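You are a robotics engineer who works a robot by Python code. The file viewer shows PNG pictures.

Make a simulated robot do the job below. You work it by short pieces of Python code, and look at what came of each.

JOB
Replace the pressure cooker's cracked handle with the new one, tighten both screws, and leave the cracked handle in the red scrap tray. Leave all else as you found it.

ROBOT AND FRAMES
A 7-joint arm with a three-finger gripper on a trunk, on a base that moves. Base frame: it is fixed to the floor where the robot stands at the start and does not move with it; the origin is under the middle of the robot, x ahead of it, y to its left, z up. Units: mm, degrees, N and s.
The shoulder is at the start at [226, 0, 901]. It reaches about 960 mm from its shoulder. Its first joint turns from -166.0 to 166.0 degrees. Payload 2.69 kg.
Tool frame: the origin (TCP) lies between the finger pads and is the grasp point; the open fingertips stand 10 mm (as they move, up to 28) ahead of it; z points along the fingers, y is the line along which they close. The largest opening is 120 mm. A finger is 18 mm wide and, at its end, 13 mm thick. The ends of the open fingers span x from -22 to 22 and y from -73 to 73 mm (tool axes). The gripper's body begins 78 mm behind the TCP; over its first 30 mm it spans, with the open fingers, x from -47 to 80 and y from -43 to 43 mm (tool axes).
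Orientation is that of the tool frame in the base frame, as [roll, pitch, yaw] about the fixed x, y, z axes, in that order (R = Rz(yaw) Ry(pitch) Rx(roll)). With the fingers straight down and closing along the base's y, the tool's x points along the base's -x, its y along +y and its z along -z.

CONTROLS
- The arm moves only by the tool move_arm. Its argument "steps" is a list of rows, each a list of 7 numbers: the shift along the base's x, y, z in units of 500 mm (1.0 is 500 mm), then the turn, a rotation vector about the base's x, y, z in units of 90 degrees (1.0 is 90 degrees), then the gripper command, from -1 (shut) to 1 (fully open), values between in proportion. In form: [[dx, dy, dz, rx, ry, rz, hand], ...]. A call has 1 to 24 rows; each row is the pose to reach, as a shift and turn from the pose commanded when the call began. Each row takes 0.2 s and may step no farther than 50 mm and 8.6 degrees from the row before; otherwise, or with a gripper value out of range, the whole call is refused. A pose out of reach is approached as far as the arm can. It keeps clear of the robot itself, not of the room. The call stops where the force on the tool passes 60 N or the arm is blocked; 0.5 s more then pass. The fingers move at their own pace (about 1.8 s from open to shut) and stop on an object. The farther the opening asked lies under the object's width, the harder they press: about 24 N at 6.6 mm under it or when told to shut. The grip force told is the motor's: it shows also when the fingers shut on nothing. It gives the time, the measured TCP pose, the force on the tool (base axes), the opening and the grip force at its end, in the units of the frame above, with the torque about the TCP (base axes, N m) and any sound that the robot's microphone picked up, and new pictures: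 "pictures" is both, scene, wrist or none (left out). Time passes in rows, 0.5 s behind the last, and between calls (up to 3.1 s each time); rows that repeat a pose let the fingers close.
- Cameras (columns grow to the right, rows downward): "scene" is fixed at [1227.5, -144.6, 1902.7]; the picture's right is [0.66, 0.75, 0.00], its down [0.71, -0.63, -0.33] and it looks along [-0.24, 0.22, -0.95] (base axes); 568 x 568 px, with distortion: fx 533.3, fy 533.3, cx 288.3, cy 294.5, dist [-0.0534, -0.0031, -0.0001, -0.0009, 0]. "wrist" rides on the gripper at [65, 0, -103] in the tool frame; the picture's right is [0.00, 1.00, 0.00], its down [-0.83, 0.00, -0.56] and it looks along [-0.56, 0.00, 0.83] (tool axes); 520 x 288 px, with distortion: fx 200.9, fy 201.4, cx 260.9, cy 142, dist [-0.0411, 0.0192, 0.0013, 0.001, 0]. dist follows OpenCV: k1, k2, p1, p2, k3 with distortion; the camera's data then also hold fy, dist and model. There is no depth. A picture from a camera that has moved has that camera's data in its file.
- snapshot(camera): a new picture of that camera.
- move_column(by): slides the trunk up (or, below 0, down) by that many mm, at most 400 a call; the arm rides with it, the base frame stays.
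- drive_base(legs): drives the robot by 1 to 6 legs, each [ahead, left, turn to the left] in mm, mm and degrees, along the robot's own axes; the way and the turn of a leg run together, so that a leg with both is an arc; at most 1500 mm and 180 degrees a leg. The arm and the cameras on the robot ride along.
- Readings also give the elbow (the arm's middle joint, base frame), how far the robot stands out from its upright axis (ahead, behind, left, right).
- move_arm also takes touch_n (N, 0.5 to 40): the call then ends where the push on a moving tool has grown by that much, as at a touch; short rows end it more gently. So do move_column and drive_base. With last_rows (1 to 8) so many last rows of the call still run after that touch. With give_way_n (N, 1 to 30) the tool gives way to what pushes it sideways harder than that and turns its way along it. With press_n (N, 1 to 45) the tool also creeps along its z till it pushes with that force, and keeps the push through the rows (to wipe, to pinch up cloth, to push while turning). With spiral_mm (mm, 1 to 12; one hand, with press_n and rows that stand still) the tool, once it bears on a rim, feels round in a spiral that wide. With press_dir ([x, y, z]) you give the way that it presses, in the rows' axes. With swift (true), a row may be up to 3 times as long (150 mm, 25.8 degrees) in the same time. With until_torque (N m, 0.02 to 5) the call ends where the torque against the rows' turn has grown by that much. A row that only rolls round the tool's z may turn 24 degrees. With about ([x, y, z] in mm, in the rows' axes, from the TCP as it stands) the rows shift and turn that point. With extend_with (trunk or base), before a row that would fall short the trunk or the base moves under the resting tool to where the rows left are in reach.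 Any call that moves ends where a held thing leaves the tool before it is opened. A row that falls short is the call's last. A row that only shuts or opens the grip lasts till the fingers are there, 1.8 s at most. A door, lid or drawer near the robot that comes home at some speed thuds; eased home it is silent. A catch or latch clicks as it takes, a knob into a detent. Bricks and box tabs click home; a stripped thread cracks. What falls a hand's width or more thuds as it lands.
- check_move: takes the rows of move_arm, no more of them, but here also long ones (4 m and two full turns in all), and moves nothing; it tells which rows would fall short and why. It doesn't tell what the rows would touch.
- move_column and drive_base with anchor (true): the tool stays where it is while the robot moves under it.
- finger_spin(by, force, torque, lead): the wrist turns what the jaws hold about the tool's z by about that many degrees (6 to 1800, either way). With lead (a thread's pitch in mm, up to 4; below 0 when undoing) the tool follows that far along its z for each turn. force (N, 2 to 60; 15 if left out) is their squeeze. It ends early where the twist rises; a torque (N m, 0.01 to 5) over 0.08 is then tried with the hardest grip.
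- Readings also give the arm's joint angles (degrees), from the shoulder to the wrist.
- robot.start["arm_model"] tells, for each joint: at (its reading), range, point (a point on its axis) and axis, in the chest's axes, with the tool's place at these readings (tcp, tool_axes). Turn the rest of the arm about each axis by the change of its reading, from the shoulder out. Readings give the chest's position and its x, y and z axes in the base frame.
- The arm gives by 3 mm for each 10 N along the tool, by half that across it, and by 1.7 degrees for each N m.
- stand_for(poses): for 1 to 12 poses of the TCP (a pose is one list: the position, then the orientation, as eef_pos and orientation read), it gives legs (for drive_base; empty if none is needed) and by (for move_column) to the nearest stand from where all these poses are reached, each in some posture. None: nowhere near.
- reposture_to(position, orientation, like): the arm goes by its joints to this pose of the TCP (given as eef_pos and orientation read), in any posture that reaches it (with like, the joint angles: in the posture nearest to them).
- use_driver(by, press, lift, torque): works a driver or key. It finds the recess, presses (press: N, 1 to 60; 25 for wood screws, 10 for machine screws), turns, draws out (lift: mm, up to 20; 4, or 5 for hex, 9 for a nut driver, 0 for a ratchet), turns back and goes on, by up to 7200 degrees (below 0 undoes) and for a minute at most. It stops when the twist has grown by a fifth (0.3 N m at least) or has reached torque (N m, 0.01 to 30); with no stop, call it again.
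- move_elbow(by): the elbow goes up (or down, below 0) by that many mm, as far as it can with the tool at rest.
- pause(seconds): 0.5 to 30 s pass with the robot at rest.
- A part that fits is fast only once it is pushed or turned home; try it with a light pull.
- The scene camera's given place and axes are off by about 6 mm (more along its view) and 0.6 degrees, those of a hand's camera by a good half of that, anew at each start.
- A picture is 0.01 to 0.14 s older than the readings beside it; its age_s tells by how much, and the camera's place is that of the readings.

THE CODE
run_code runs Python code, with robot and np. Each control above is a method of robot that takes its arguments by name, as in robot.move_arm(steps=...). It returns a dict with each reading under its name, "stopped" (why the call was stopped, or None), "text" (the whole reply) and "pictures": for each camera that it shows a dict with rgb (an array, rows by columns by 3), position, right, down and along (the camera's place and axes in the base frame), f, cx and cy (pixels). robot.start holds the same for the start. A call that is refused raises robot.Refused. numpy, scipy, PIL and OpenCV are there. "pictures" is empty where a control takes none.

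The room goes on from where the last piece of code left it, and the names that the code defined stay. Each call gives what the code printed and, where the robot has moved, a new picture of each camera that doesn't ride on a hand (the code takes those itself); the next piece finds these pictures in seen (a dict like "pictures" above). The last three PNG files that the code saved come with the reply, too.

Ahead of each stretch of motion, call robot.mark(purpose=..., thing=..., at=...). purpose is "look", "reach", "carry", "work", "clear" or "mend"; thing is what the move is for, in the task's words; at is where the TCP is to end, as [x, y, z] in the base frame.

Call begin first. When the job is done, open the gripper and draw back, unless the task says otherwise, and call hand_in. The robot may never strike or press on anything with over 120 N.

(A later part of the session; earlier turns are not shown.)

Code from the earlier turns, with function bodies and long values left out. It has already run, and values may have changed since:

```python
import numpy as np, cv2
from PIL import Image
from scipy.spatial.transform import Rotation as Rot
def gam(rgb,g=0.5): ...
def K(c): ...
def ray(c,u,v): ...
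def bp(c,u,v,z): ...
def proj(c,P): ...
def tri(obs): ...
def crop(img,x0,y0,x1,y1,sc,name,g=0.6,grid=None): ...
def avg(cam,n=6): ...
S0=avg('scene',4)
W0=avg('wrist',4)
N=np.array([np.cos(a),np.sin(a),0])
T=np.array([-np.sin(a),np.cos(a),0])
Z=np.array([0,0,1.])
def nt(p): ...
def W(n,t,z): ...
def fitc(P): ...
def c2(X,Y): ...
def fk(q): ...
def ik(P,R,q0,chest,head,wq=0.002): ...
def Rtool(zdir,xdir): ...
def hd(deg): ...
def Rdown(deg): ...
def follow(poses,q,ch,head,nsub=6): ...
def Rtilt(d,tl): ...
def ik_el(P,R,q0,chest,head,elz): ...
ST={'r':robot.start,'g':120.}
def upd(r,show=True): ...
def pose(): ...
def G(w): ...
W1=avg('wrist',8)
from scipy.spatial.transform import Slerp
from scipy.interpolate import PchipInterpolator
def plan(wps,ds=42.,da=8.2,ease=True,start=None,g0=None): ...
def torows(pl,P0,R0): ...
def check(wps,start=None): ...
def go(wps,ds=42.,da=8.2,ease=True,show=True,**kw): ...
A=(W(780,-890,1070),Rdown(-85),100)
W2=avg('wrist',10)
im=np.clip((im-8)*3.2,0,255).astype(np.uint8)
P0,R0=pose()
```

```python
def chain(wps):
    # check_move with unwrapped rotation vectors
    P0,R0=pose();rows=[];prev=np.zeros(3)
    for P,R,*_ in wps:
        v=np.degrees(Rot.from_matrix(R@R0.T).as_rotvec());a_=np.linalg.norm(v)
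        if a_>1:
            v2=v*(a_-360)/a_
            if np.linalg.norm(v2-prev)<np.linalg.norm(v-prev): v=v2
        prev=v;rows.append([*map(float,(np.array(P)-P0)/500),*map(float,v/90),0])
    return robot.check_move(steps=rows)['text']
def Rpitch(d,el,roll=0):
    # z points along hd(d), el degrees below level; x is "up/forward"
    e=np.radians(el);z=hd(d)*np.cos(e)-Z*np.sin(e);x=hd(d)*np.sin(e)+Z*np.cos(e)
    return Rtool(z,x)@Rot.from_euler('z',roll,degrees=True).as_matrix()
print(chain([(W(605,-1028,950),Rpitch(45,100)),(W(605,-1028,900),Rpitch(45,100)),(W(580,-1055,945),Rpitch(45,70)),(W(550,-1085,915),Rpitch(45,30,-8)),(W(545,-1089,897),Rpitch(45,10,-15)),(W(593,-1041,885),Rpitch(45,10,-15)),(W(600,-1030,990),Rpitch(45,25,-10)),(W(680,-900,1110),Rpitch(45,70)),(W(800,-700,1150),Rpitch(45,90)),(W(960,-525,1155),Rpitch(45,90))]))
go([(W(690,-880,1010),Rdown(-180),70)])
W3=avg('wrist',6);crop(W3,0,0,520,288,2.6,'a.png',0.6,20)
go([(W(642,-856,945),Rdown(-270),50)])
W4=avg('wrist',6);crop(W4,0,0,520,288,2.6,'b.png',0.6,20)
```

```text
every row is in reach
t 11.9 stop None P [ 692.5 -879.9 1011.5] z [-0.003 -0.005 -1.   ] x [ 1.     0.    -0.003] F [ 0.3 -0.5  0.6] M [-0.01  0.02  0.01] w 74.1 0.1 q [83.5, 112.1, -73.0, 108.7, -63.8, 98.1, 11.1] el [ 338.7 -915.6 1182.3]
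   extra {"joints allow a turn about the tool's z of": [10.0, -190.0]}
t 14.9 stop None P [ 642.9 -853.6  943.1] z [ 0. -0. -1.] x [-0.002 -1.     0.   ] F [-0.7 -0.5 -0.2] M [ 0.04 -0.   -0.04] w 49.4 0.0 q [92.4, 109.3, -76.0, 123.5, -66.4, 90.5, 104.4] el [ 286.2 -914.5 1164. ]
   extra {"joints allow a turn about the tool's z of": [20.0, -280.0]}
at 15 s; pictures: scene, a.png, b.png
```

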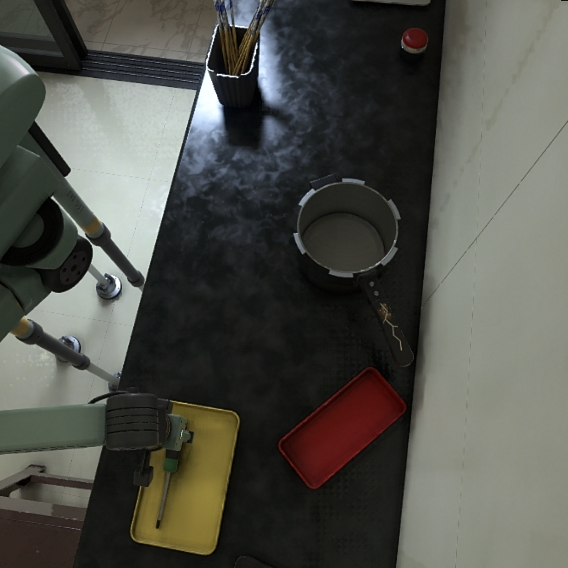

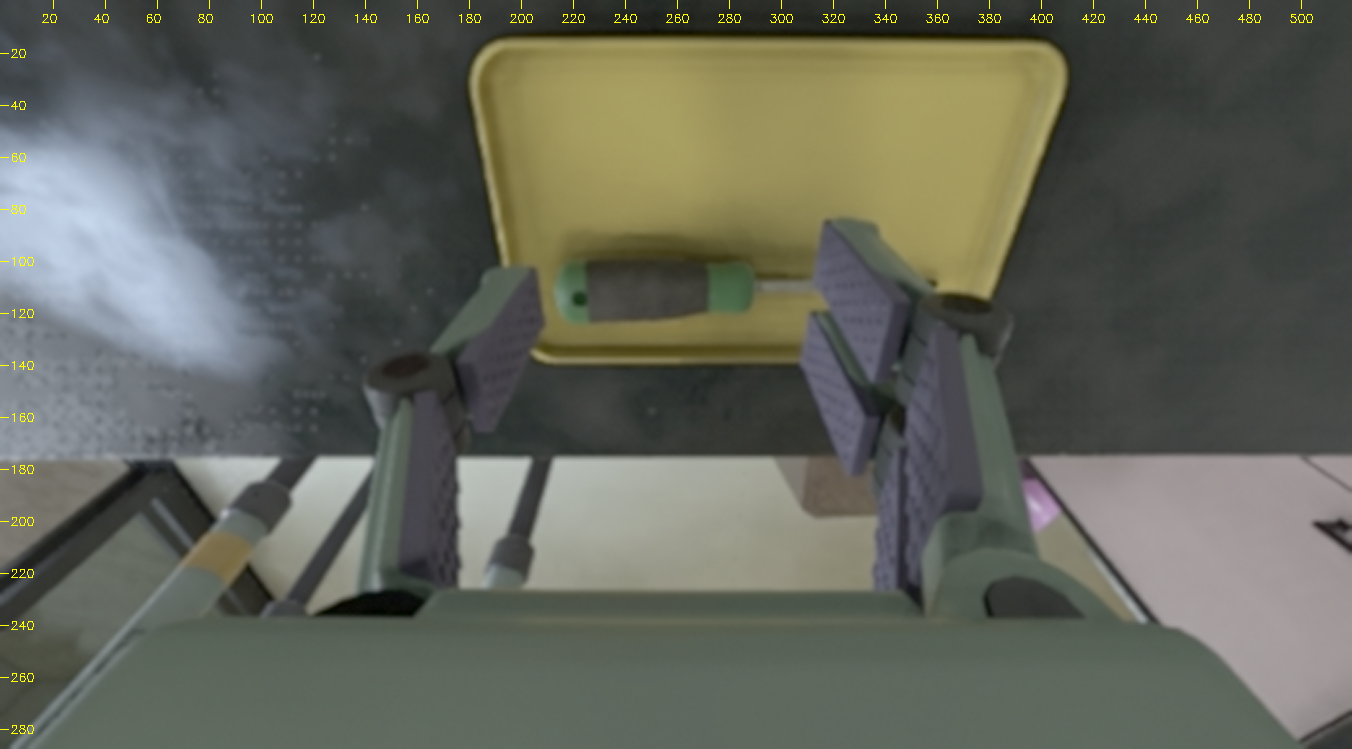

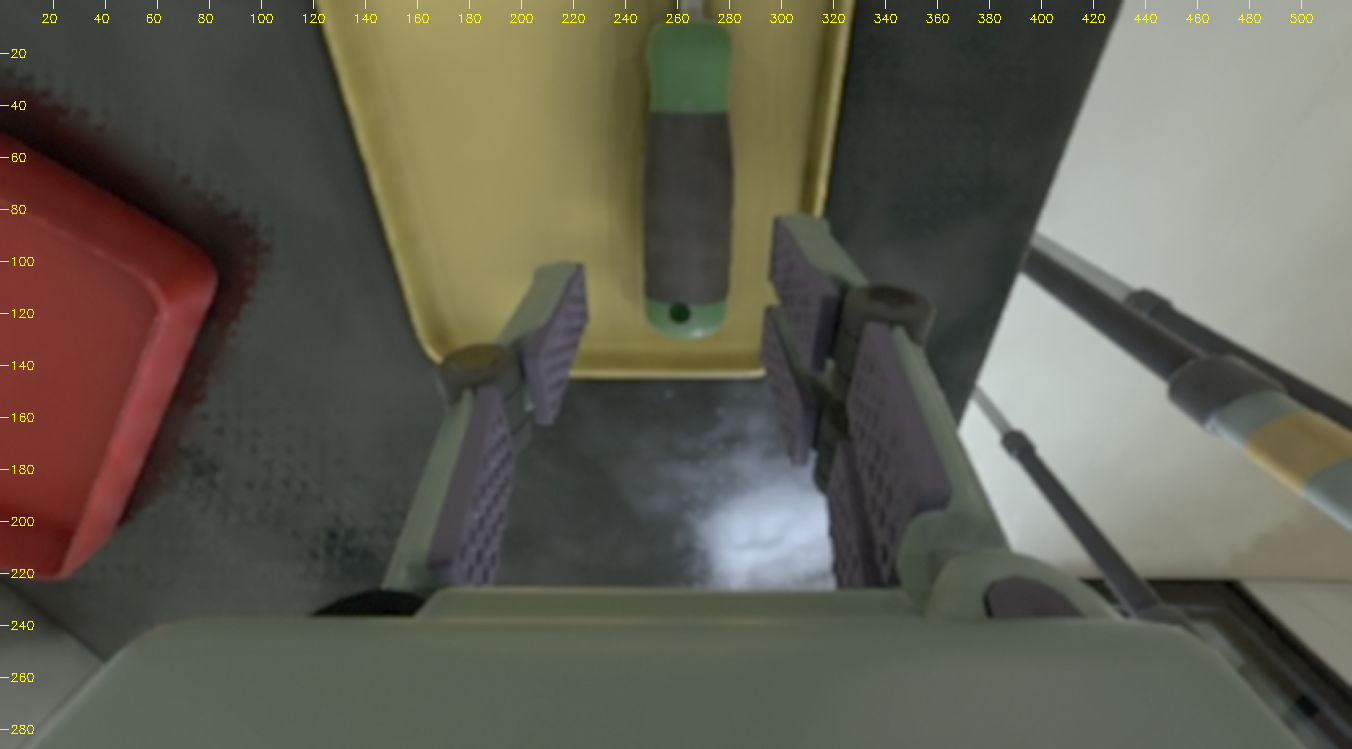

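```python
def camR(c): return np.array([c['right'],c['down'],c['along']]).T
R_start=Rot.from_euler('xyz',[180,0,180],degrees=True).as_matrix()
Ra=Rot.from_euler('xyz',[-180.0, 0.0, -160.4],degrees=True).as_matrix()
for c,Rt,Pt in [(W0,R_start,np.array([481.6,127.1,1059.2])),(W1,Ra,np.array([862.6,-11.9,1194.1]))]:
    print(np.round(Rt.T@(c['position']-Pt),2),np.round(Rt.T@camR(c),4).tolist())
CR=R_start.T@camR(W0);CP=R_start.T@(W0['position']-np.array([481.6,127.1,1059.2]))
def tcp_of(c):
    R=camR(c)@np.linalg.inv(CR);u_,_,vt=np.linalg.svd(R);R=u_@vt;return np.array(c['position'])-R@CP,R
for c in (W2,W3,W4): print(nt(tcp_of(c)[0]))
print('return floor',nt(bp(W3,397,177,0)),nt(bp(W3,440,237,0)),nt(bp(W2,105,168,0)),nt(bp(W2,10,262,0)))
print('return top',nt(bp(W2,5,268,850)),nt(bp(W2,20,268,850)),nt(bp(W3,505,275,850)),nt(bp(W1,0,57,850)))
crop(W3,170,0,420,150,5.4,'a.png',0.7,10)
crop(W4,200,0,340,150,7,'b.png',0.7,10)
```

```text
[  65.    -1.1 -103. ] [[0.0049, -0.8311, -0.5561], [1.0, 0.0039, 0.003], [-0.0003, -0.5561, 0.8311]]
[  64.74    0.34 -103.8 ] [[0.0048, -0.831, -0.5562], [1.0001, 0.0035, 0.0033], [-0.0008, -0.5562, 0.831]]
[ 780.6 -890.6 1070.3]
[ 692.8 -880.6 1010.9]
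[ 642.6 -853.4  942.9]
return floor [ -316.6 -1941.6     0. ] [-1150.4 -2711.2     0. ] [ -354.  -1960.1     0. ] [-1952.2 -3564.2     0. ]
return top [  -14.2 -1622.1   850. ] [   28.8 -1622.9   850. ] [  116.5 -1592.2   850. ] [  500.4 -1077.4   850. ]
at 15 s; pictures: a.png, b.png
```

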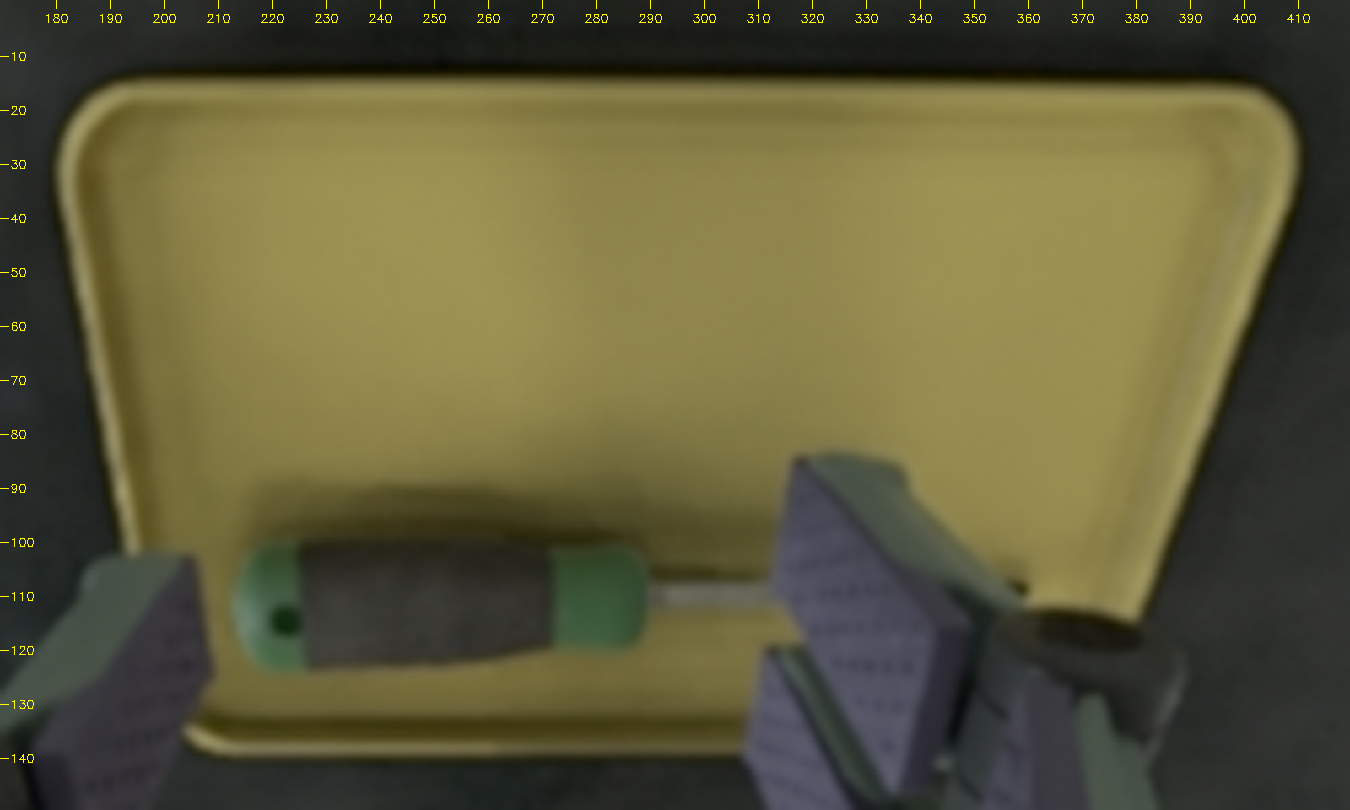

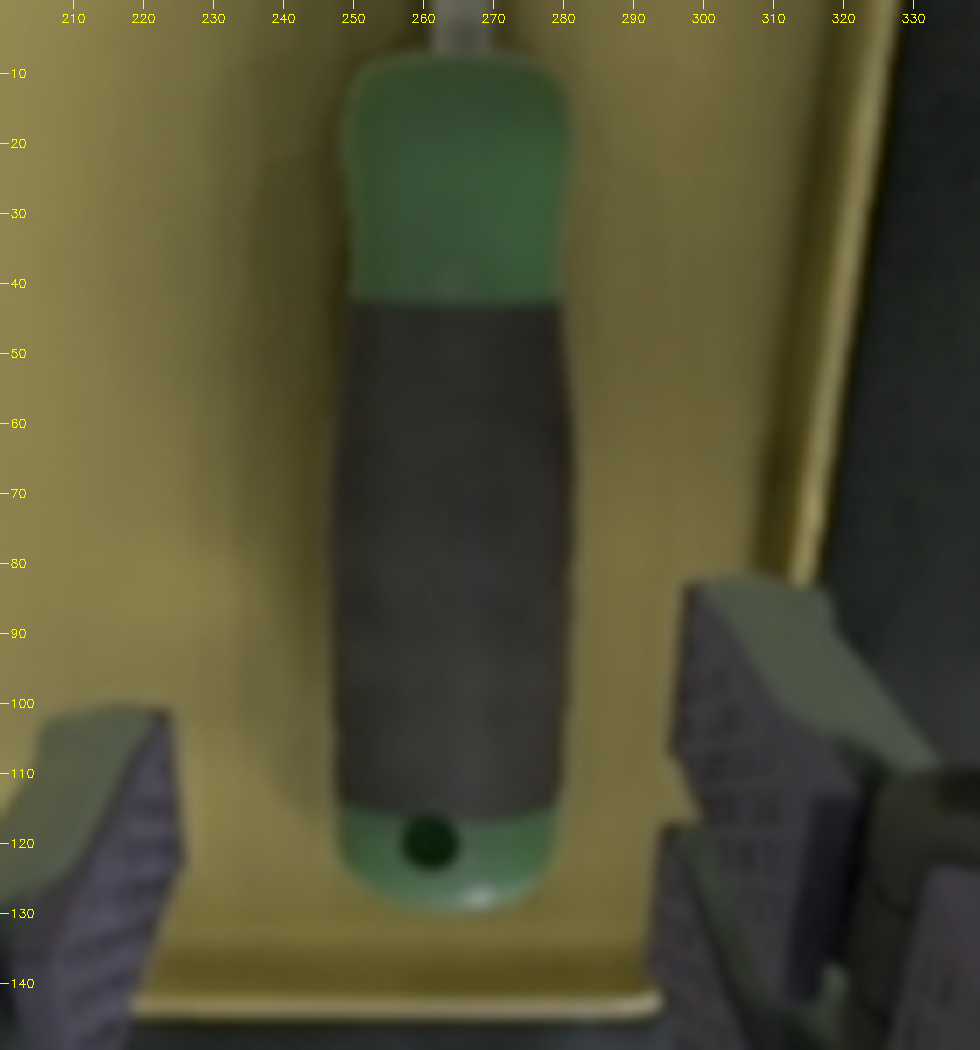

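```python
print('hole',*[(nt(a),b) for a,b in [tri([(W1,133.8,87),(W2,154.3,4.5),(W3,222.6,114.6),(W4,261.1,119.8)])]])
def line_tri(obs):
    # obs: (cam,(u1,v1),(u2,v2)); a line roughly along T; returns n,z at t=-850 and -950
    pl=[]
    for c,a_,b_ in obs:
        m=np.cross(ray(c,*a_),ray(c,*b_));m/=np.linalg.norm(m);pl.append((m,m@np.array(c['position'])))
    out=[]
    for t in (-830,-900,-1000):
        A_=np.array([[m@N,m[2]] for m,d in pl]);b_=np.array([d-(m@T)*t for m,d in pl])
        x=np.linalg.lstsq(A_,b_,rcond=None)[0];out.append((t,np.round(x,1),np.round(A_@x-b_,1)))
    return out
print('axis',line_tri([(W2,(157.3,8),(173.7,104)),(W3,(226,111.8),(310,109.7)),(W4,(263.7,112),(265.6,2))]))
print('front rim',line_tri([(W2,(124,2),(150,120)),(W3,(220,138),(305,138)),(W4,(326,4),(315,80))]))
print('back rim',line_tri([(W2,(245,4),(238.6,135)),(W3,(200,16.5),(395,17)),(W4,(124,2),(160,120))]))
for nm,uv in [('butt',(213,112)),('g1',(225.5,112)),('g2',(272,110.5)),('neck',(289.5,110)),('tip',(360,108.3))]:
    print(nm,nt(bp(W3,*uv,868)))
for v in (110,95,80,65,43,20):
    row=W4['rgb'][v];pass
for a_,b_ in [((247.6,110),(279.8,110)),((247,80),(281.5,80)),((249.7,43),(279.5,43)),((248.7,18),(281,18))]:
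    p,q=bp(W4,*a_,868),bp(W4,*b_,868);print(nt((p+q)/2),np.linalg.norm(p-q))
for z in (860,865,870):
    print(z,'right rim',nt(bp(W3,408,30,z)),nt(bp(W3,382,105,z)),nt(bp(W2,185,142,z)),nt(bp(W2,228,145,z)),'left',nt(bp(W3,182,35,z)),nt(bp(W3,193.5,95,z)),nt(bp(W4,260,143.3,z)))
for z in (845,850,855): print('edge',z,nt(bp(W3,260,175,z)),nt(bp(W4,412,45,z)),nt(bp(W2,80,50,z)))
```

```text
hole (array([ 642.8, -832. ,  880.5]), array([0.68, 0.76, 0.61, 0.65]))
axis [(-830, array([640.6, 868. ]), array([-0.7,  0.6,  0. ])), (-900, array([640. , 862.8]), array([-0.8,  0.7,  0. ])), (-1000, array([639.1, 855.3]), array([-1. ,  0.9,  0.1]))]
front rim [(-830, array([592.2, 856.5]), array([-0.1,  0.1, -0. ])), (-900, array([592.2, 856.9]), array([-0.3,  0.3, -0.1])), (-1000, array([592.2, 857.5]), array([-0.7,  0.6, -0.1]))]
back rim [(-830, array([751.3, 856. ]), array([ 0.2, -0.2, -0. ])), (-900, array([751.2, 856.7]), array([-0.1,  0.1,  0. ])), (-1000, array([751.1, 857.7]), array([-0.6,  0.6,  0.1]))]
butt [ 641.1 -816.6  868. ]
g1 [ 641.1 -833.4  868. ]
g2 [ 643.3 -895.7  868. ]
neck [ 644.  -919.1  868. ]
tip [  647.  -1013.7   868. ]
[ 640.6 -836.7  868. ] 31.04601542201248
[ 640.4 -865.7  868. ] 30.60488066136667
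[ 640.4 -895.7  868. ] 24.094146069280153
[ 640.4 -913.2  868. ] 24.652474906407203
860 right rim [  739.6 -1046.5   860. ] [  648.6 -1047.4   860. ] [  650.  -1047.1   860. ] [  731.2 -1046.2   860. ] left [ 733.2 -791.2  860. ] [ 662.1 -791.8  860. ] [ 644.3 -792.7  860. ]
865 right rim [  739.9 -1043.2   865. ] [  650.7 -1044.1   865. ] [  652.  -1043.5   865. ] [  731.9 -1042.7   865. ] left [ 733.7 -792.9  865. ] [ 664.  -793.5  865. ] [ 644.2 -796.1  865. ]
870 right rim [  740.3 -1039.9   870. ] [  652.9 -1040.8   870. ] [  653.9 -1040.    870. ] [  732.5 -1039.2   870. ] left [ 734.2 -794.6  870. ] [ 665.8 -795.2  870. ] [ 644.2 -799.4  870. ]
edge 845 [ 505.2 -879.9  845. ] [ 503.8 -892.2  845. ] [ 500.4 -900.7  845. ]
edge 850 [ 509.9 -879.9  850. ] [ 507.2 -892.8  850. ] [ 504.6 -899.6  850. ]
edge 855 [ 514.6 -879.9  855. ] [ 510.7 -893.5  855. ] [ 508.7 -898.4  855. ]
at 15 s; pictures: none, as the robot has not moved
```

```python
CP=np.array([64.87,-0.4,-103.4])
WT=dict(W0);WT.update(position=CP,right=CR[:,0],down=CR[:,1],along=CR[:,2])
def ty(u,v,y):
    d=ray(WT,u,v);return np.round(CP+d*(y-CP[1])/d[1],1)
print('49',ty(223.8,100.5,-24.7),ty(226,123,-24.7),ty(297.3,82.7,24.7),ty(295,107,24.7),ty(294,117.3,24.7))
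print('120',ty(164,111.5,-60),ty(172.5,135,-60),ty(360.5,91,60),ty(353,117,60),ty(349,130,60))
crop(W2,290,0,480,95,7,'a.png',0.7,10)
crop(W4,0,30,110,240,5,'b.png',0.7,10)
print(nt(bp(W3,360,108.3,853)))
```

```text
49 [ 13.8 -24.7  22.1] [ -2.9 -24.7  21.8] [22.7 24.7 32.5] [ 5.1 24.7 31.7] [-3.  24.7 31.4]
120 [ 12.  -60.    9.1] [ -6.6 -60.   11.6] [24.  60.  13.5] [ 6.4 60.  13.8] [-3.7 60.  14.2]
[  640.2 -1021.9   853. ]
at 15 s; pictures: a.png, b.png
```

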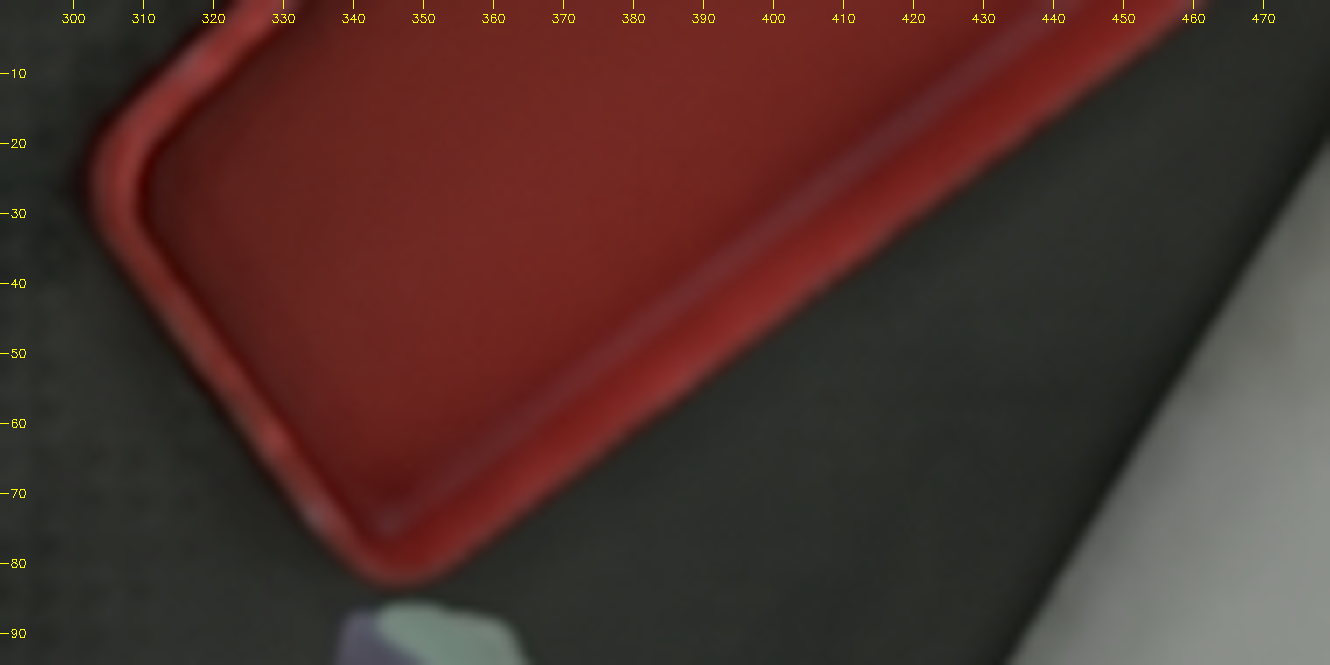

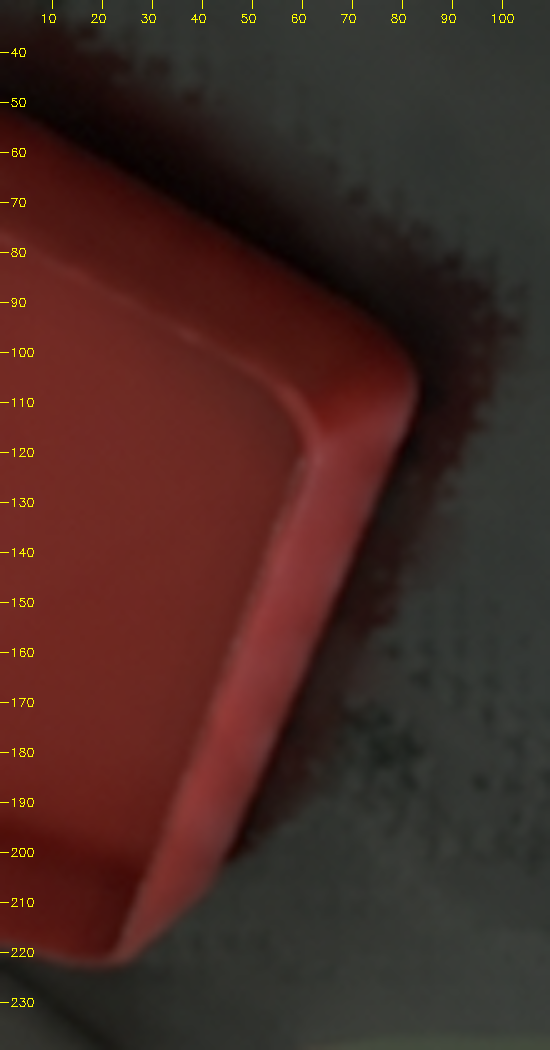

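```python
print('r1',[ (nt(a),b) for a,b in [tri([(W2,305.8,25),(W4,62.5,117),(W1,180,154)])]])
for z in (870,875,880):
    print(z,'W2 short',nt(bp(W2,309,38,z)),nt(bp(W2,335,73,z)),'long',nt(bp(W2,312,14,z)),nt(bp(W2,326,1,z)),'far',nt(bp(W2,357,79,z)),nt(bp(W2,455,4,z)))
    print('    W4 short',nt(bp(W4,48,102.5,z)),nt(bp(W4,4,77.5,z)),'long',nt(bp(W4,59,130,z)),nt(bp(W4,26,215,z)))
def gorel(dP=(0,0,0),w=None,n=1,rv=(0,0,0),show=True,hold=0,**kw):
    g0=ST['g'];g1=g0 if w is None else w
    rows=[[*map(float,np.array(dP,float)*k/n/500),*map(float,np.array(rv,float)*k/n/90),G(g0+(g1-g0)*k/n)] for k in range(1,n+1)]
    rows+= [rows[-1]]*hold
    r=robot.move_arm(steps=rows,**kw);ST['g']=g1;return upd(r,show)
robot.mark(purpose='reach',thing='screwdriver',at=list(W(641,-859,881)))
go([(W(641,-859,900),Rdown(-270),48)],ds=25)
go([(W(641,-859,881),Rdown(-270),48)],ds=6,touch_n=4)
W5=avg('wrist',4);crop(W5,0,0,520,288,2.6,'a.png',0.6,20)
```

```text
r1 [(array([ 832.2, -835.8,  878.3]), array([0.85, 1.01, 0.79]))]
870 W2 short [ 841.4 -851.8  870. ] [ 890.2 -894.1  870. ] long [ 839.1 -823.8  870. ] [ 853.4 -808.4  870. ] far [ 926.1 -899.4  870. ] [1015.6 -796.2  870. ]
    W4 short [ 845.8 -846.3  870. ] [ 869.  -869.2  870. ] long [ 852.5 -816.2  870. ] [ 976.7 -677.6  870. ]
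875 W2 short [ 840.3 -851.4  875. ] [ 888.3 -893.   875. ] long [ 838.  -823.9  875. ] [ 852.1 -808.7  875. ] far [ 923.6 -898.2  875. ] [1011.6 -796.6  875. ]
    W4 short [ 840.1 -848.3  875. ] [ 862.6 -870.6  875. ] long [ 846.6 -819.1  875. ] [ 967.3 -684.5  875. ]
880 W2 short [ 839.2 -850.9  880. ] [ 886.4 -891.9  880. ] long [ 837.  -823.9  880. ] [ 850.8 -809.   880. ] far [ 921.1 -896.9  880. ] [1007.6 -797.1  880. ]
    W4 short [ 834.3 -850.4  880. ] [ 856.2 -872.   880. ] long [ 840.6 -822.   880. ] [ 957.8 -691.3  880. ]
t 16.1 stop None P [ 639.8 -861.1  901.6] z [-0.002 -0.002 -1.   ] x [ 0.007 -1.     0.002] F [-0.8 -0.7 -0.1] M [-0.    0.04  0.01] w 48.3 0.0 q [92.5, 106.7, -81.5, 125.5, -71.5, 87.2, 104.0] el [ 282.  -917.8 1145. ]
   extra {"joints allow a turn about the tool's z of": [40.0, -280.0]}
t 17.9 stop stopped in row 5: the force on the tool changed by as much as was asked; the commanded pose now lies on the row's line, as far along as the tool got P [ 641.6 -858.9  881.8] z [-0.002 -0.    -1.   ] x [ 0. -1.  0.] F [0.4 1.1 1.1] M [-0.02 -0.04  0.01] w 48.3 0.2 q [92.1, 105.8, -84.0, 126.5, -73.8, 85.4, 105.3] el [ 283.7 -917.9 1137.4]
   extra {"joints allow a turn about the tool's z of": [60.0, -280.0], 'stopped in row 5': "the force on the tool changed by as much as was asked; the commanded pose now lies on the row's line, as far along as the tool got"}
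at 18 s; pictures: scene, a.png
```

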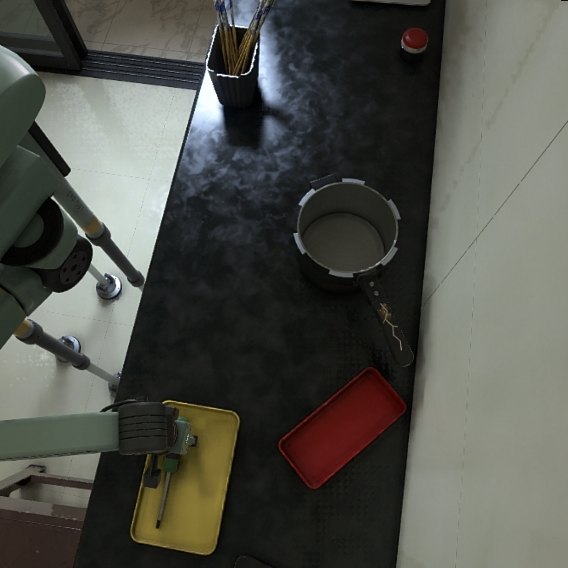

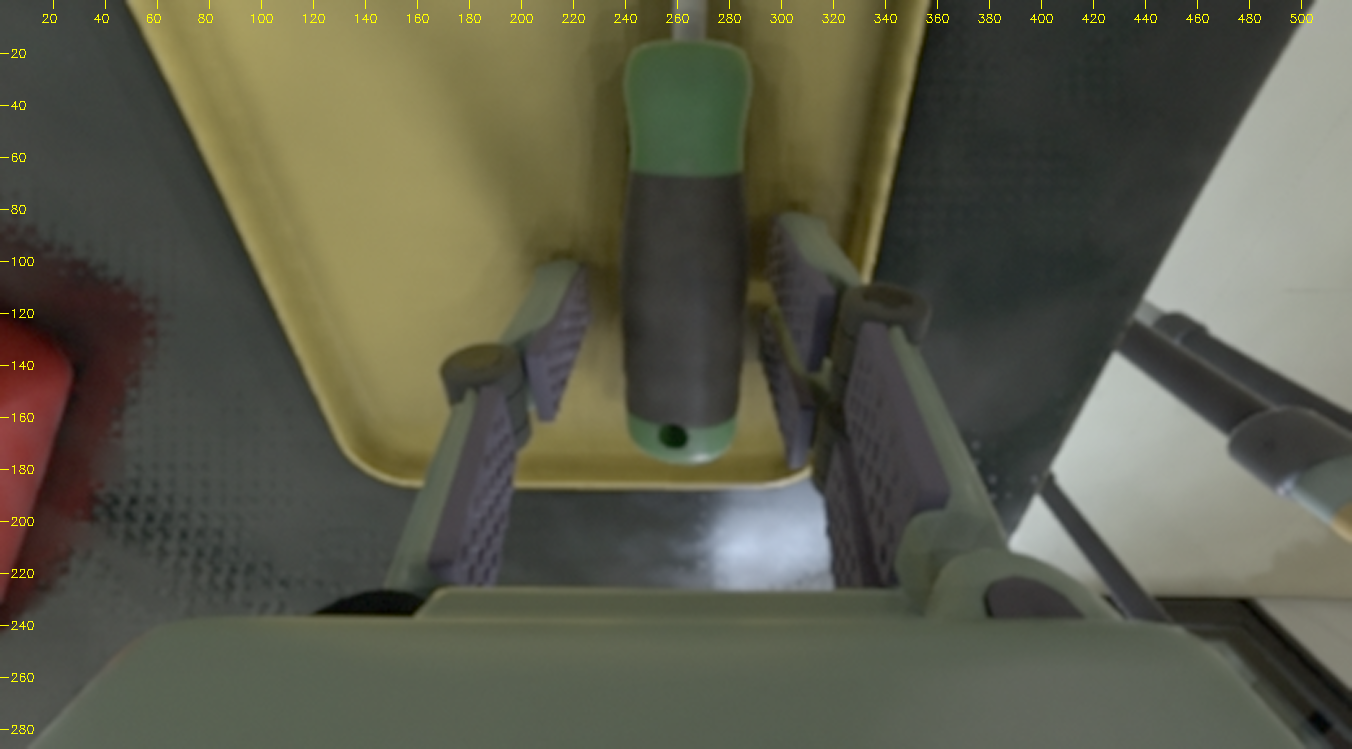

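```python
crop(W5,200,0,340,200,6,'a.png',0.7,10)
print(nt(W5['position']))
for nm,a_,b_ in [('hole',(261.1,119.8),(258.6,167.3)),('g2',(264.5,43),(263.8,67.3)),('g1',(264,116.8),(262.5,163.3))]:
    P,res=tri([(W4,*a_),(W5,*b_)]);print(nm,nt(P),res)
print([ (nt(a),b) for a,b in [tri([(W2,154.3,4.5),(W3,222.6,114.6),(W4,261.1,119.8),(W5,258.6,167.3)])]])
```

```text
[ 642.  -924.1  985.1]
hole [ 643.3 -831.1  877.5] [0.2 0.2]
g2 [ 640.3 -894.6  859.4] [0. 0.]
g1 [ 640.6 -833.4  876. ] [0.19 0.19]
[(array([ 642.8, -831.7,  879.1]), array([1.01, 0.3 , 0.34, 0.89]))]
at 18 s; pictures: a.png
```

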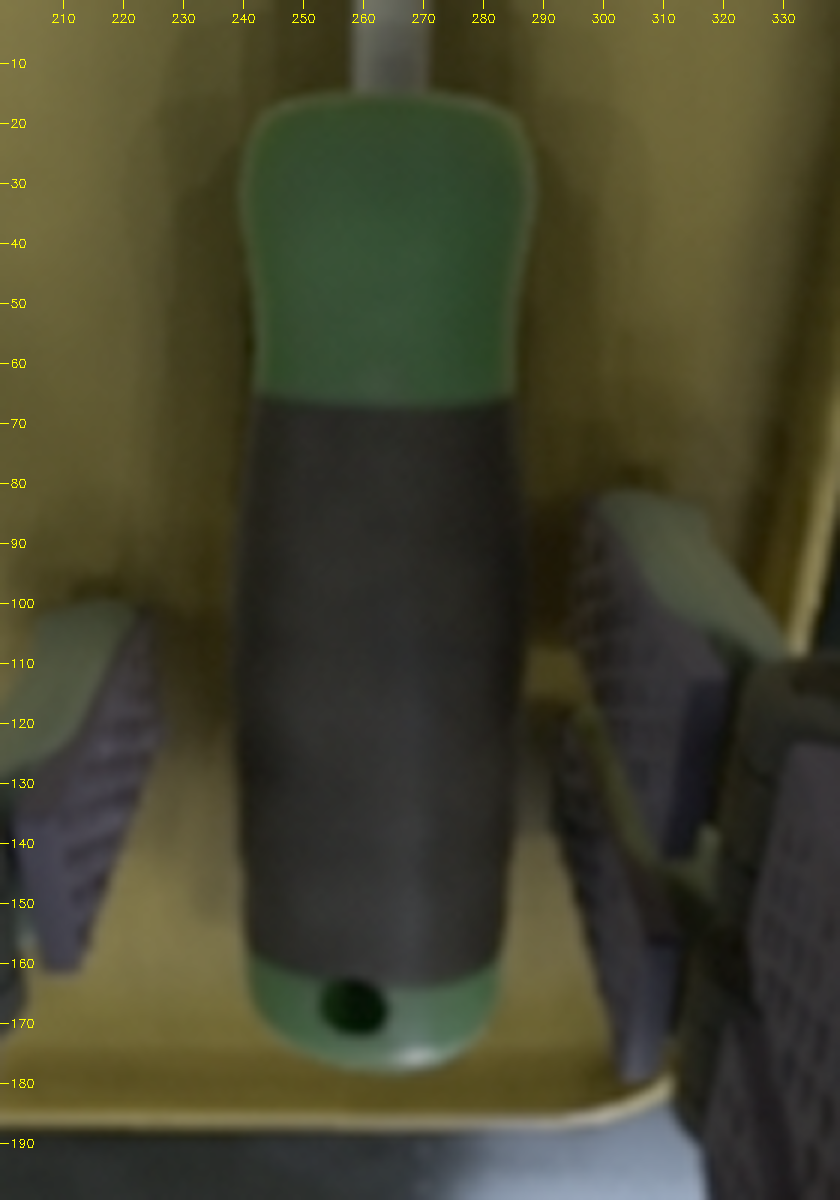

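```python
gorel(W(-1.3,0,2.5),w=40,n=1,show=False)
r=gorel(w=22,n=1,hold=1)
Pg,Rg=pose();print(nt(Pg))
W6=avg('wrist',3);crop(W6,0,0,520,288,2.6,'a.png',0.6,20)
DRV_HOME=(Pg.copy(),Rg.copy())
print(chain([(W(660,-859,950),Rdown(-265)),(W(780,-850,960),Rpitch(40,97)),(W(832,-842,925),Rpitch(18,100.3)),(W(832,-842,905),Rpitch(18,100.3)),(W(815,-848,950),Rpitch(18,85)),(W(770,-862,930),Rpitch(18,35,-8)),(W(765,-864,910),Rpitch(18,14.6,-15)),(W(820,-846,897),Rpitch(18,14.6,-15)),(W(800,-850,1000),Rpitch(18,25,-10)),(W(800,-800,1120),Rpitch(30,70)),(W(870,-680,1155),Rpitch(45,90)),(W(960,-525,1155),Rpitch(45,90))]))
```

```text
t 19.7 stop None P [ 640.4 -858.7  884.7] z [-0.002 -0.    -1.   ] x [ 0. -1.  0.] F [0.5 0.1 0.4] M [ 0.03 -0.01 -0.01] w 33.5 23.9 q [92.3, 105.9, -83.6, 126.5, -73.4, 85.6, 105.2] el [ 285.6 -918.5 1138. ]
   extra {'mean force': [-0.36, -0.26, 0.08], "joints allow a turn about the tool's z of": [50.0, -280.0]}
[ 640.4 -858.7  884.7]
every row is in reach
at 20 s; pictures: scene, a.png
```

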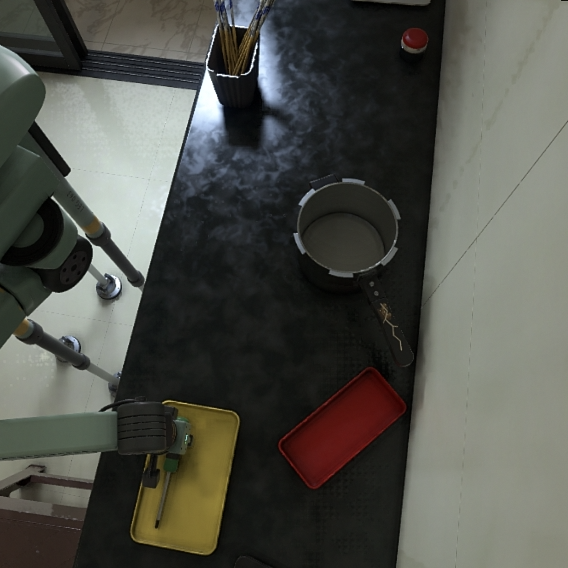

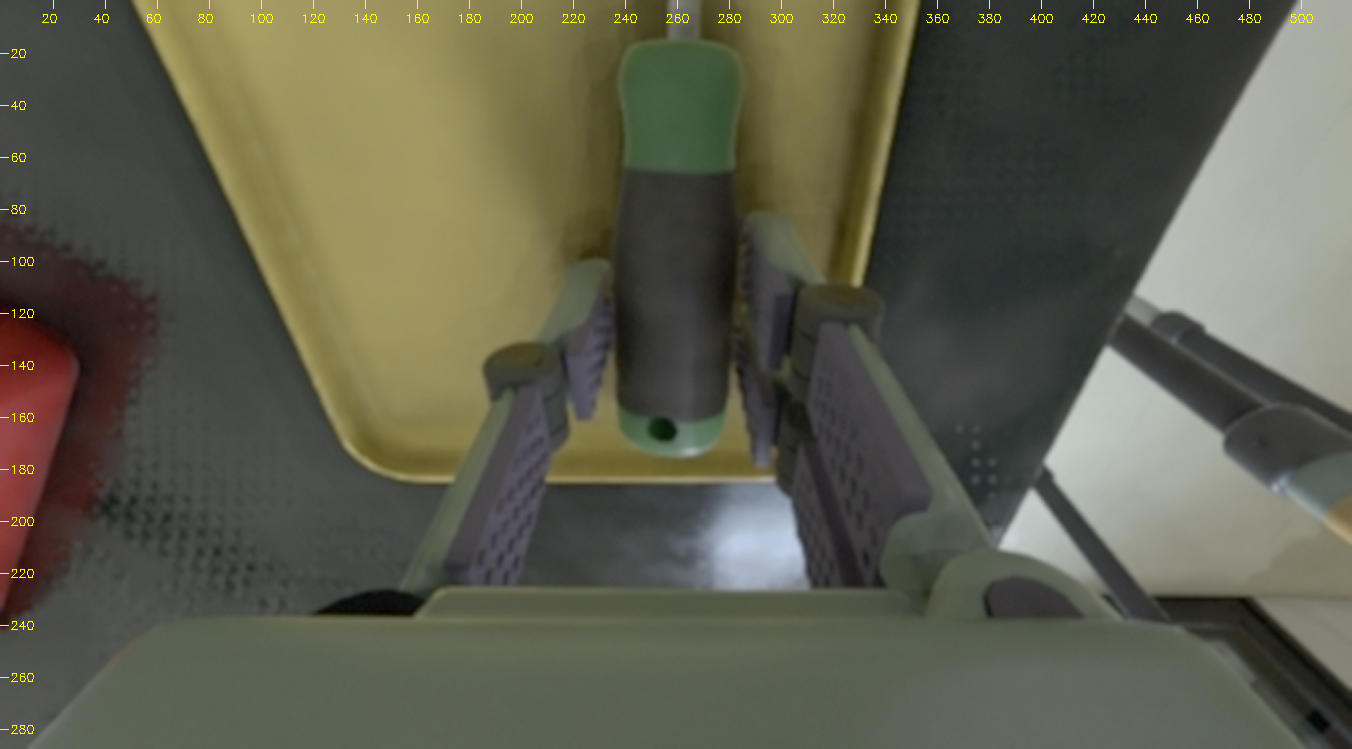

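```python
X0=W(832.6,-842,0)+6.3*hd(18)
robot.mark(purpose='carry',thing='screwdriver',at=list(X0+Z*914.6))
go([(W(645,-859,925),Rdown(-270),None),(W(740,-853,975),Rpitch(-40,95),None),(X0+Z*968-hd(18)*8,Rpitch(12,100),None),(X0+Z*930,Rpitch(18,100.9),None)],ds=38)
W7=avg('wrist',4);crop(W7,0,0,520,288,2.6,'a.png',0.6,20)
print(nt(tcp_of(W7)[0]),nt(X0))
```

```text
t 23.4 stop None P [ 838.7 -839.5  929.8] z [-0.184 -0.057 -0.981] x [ 0.934  0.3   -0.193] F [ 0.2 -0.  -0.9] M [-0.    0.04  0.01] w 33.5 24.1 q [51.0, 106.2, -88.4, 86.9, -74.0, 103.6, -0.6] el [ 527.4 -902.  1135.5]
   extra {"joints allow a turn about the tool's z of": [180.0, -170.0]}
[ 839.8 -839.1  928.3] [ 838.6 -840.1    0. ]
at 23 s; pictures: scene, a.png
```

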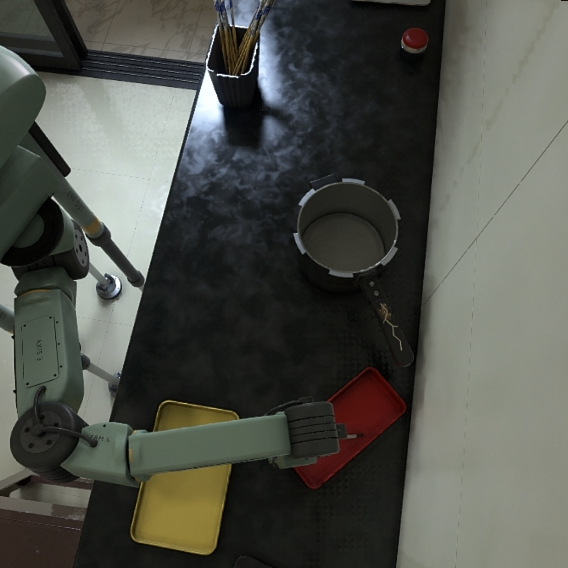

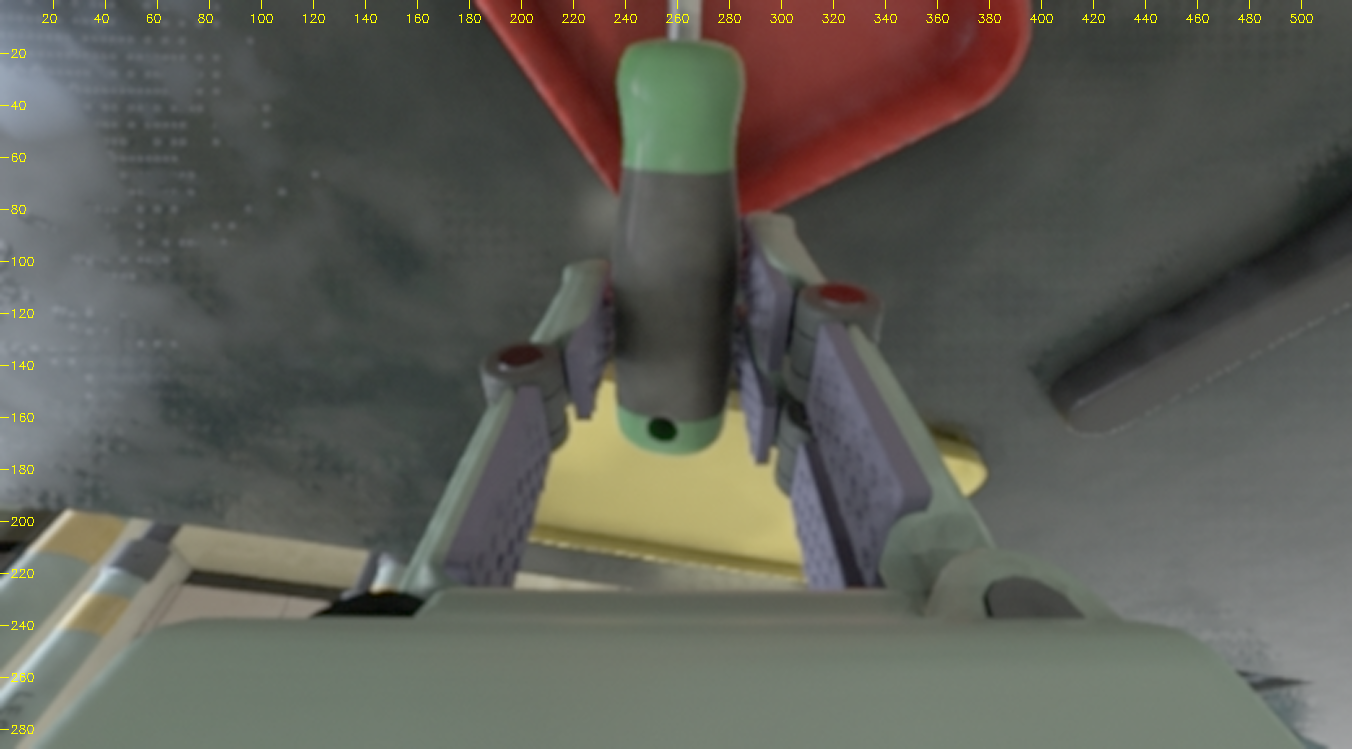

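```python
def isect(a,b,c,d):
    s=np.linalg.solve(np.c_[(b-a)[:2],-(d-c)[:2]],(c-a)[:2]);return a+(b-a)*s[0]
for z in (874,878,882):
    a_,b_,c_,d_=[bp(W7,*p,z) for p in [(185,1),(237,71),(288,78.5),(375,40.5)]]
    print(z,nt(a_),nt(b_),nt(c_),nt(d_),'corner',nt(isect(a_,b_,c_,d_)))
```

```text
874 [ 882.9 -777.1  874. ] [ 849.2 -817.2  874. ] [ 855.3 -855.9  874. ] [ 899.6 -900.8  874. ] corner [ 834.4 -834.7  874. ]
878 [ 883.9 -778.1  878. ] [ 851.1 -817.1  878. ] [ 857.1 -854.7  878. ] [ 900.2 -898.4  878. ] corner [ 836.8 -834.1  878. ]
882 [ 885.  -779.1  882. ] [ 853.1 -816.9  882. ] [ 858.9 -853.5  882. ] [ 900.7 -895.9  882. ] corner [ 839.2 -833.5  882. ]
at 23 s; pictures: none, as the robot has not moved
```

```python
X0=W(838.7,-838.9,0)+5.5*hd(18)
go([(X0+Z*920,Rpitch(18,99.3),None)],ds=12,show=False)
go([(X0+Z*903,Rpitch(18,99.3),None)],ds=2.5,touch_n=2.5,ease=False)
W8=avg('wrist',4);crop(W8,0,0,520,288,2.6,'a.png',0.6,20)
```

```text
t 25.8 stop stopped in row 7: the force on the tool changed by as much as was asked; the commanded pose now lies on the row's line, as far along as the tool got P [ 845.4 -836.7  910.4] z [-0.15  -0.055 -0.987] x [ 0.938  0.308 -0.16 ] F [ 0.3 -1.   0.4] M [-0.02  0.03  0.  ] w 33.5 23.6 q [51.4, 104.6, -89.1, 88.5, -75.8, 100.5, -0.2] el [ 526.5 -902.5 1126.8]
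   extra {"joints allow a turn about the tool's z of": [180.0, -170.0], 'stopped in row 7': "the force on the tool changed by as much as was asked; the commanded pose now lies on the row's line, as far along as the tool got"}
at 26 s; pictures: scene, a.png
```

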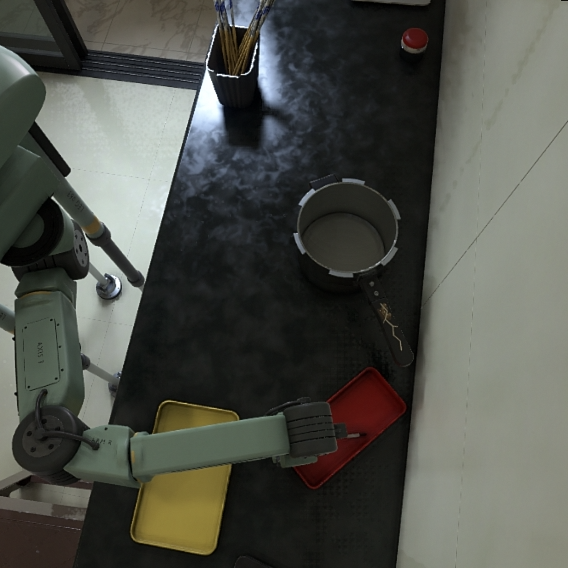

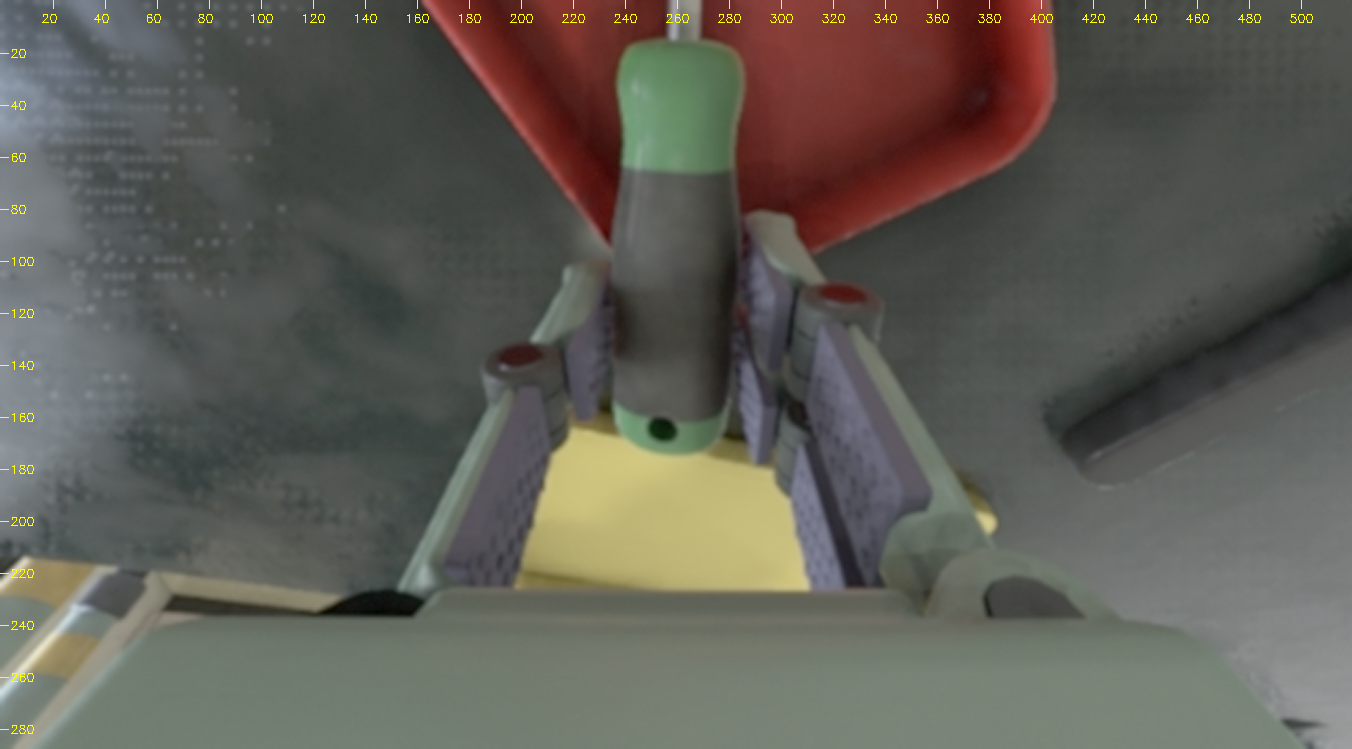

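```python
ST['g']=32
gorel(W(0,0,0.5),w=44,n=3,hold=1)
W9=avg('wrist',4);crop(W9,0,0,520,288,2.6,'a.png',0.6,20)
```

```text
t 27.0 stop None P [ 845.2 -836.8  910.4] z [-0.156 -0.055 -0.986] x [ 0.937  0.308 -0.165] F [0.9 0.3 0.4] M [-0.03 -0.02  0.  ] w 43.6 0.1 q [51.2, 104.6, -89.2, 88.3, -75.7, 100.7, -0.3] el [ 527.8 -903.  1128.7]
   extra {"joints allow a turn about the tool's z of": [180.0, -170.0]}
at 27 s; pictures: scene, a.png
```

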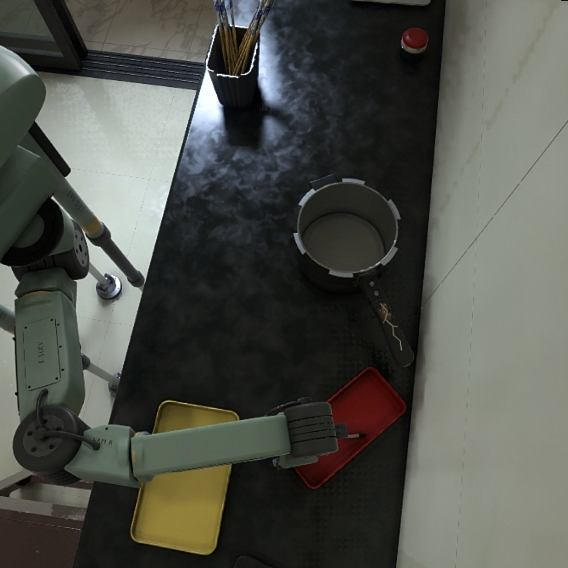

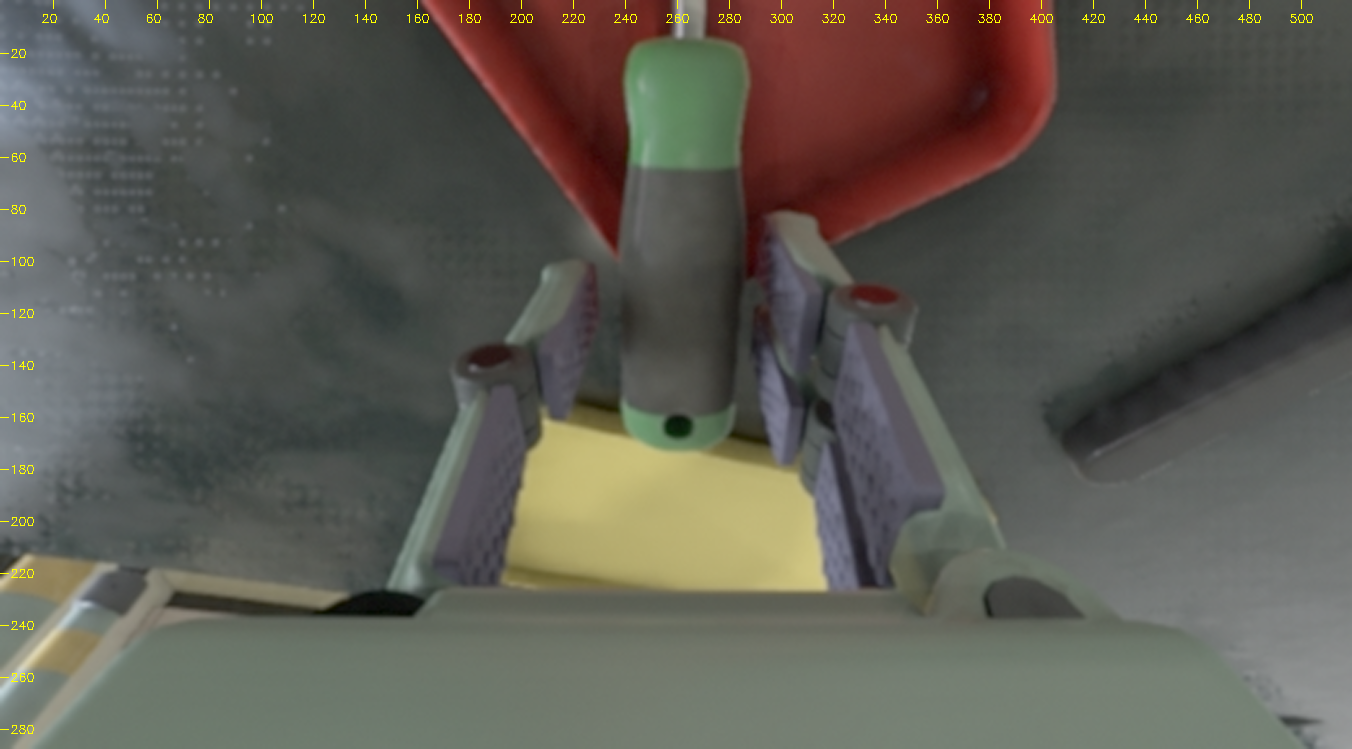

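```python
def duo(c,b1,b2,sc,name,g=0.7,grid=5):
    a_=crop(c,*b1,sc,'tmp.png',g,grid);b_=crop(c,*b2,sc,'tmp.png',g,grid)
    import os;os.remove('tmp.png')
    Image.fromarray(np.hstack([a_,b_])).save(name)
duo(W1,(135,80,185,190),(340,80,390,190),10,'a.png',grid=10)
duo(W4,(195,75,240,185),(285,75,335,185),10,'b.png',grid=10)
duo(W2,(150,75,200,185),(320,75,370,185),10,'c.png',grid=10)
```

```text
at 27 s; pictures: a.png, b.png, c.png
```

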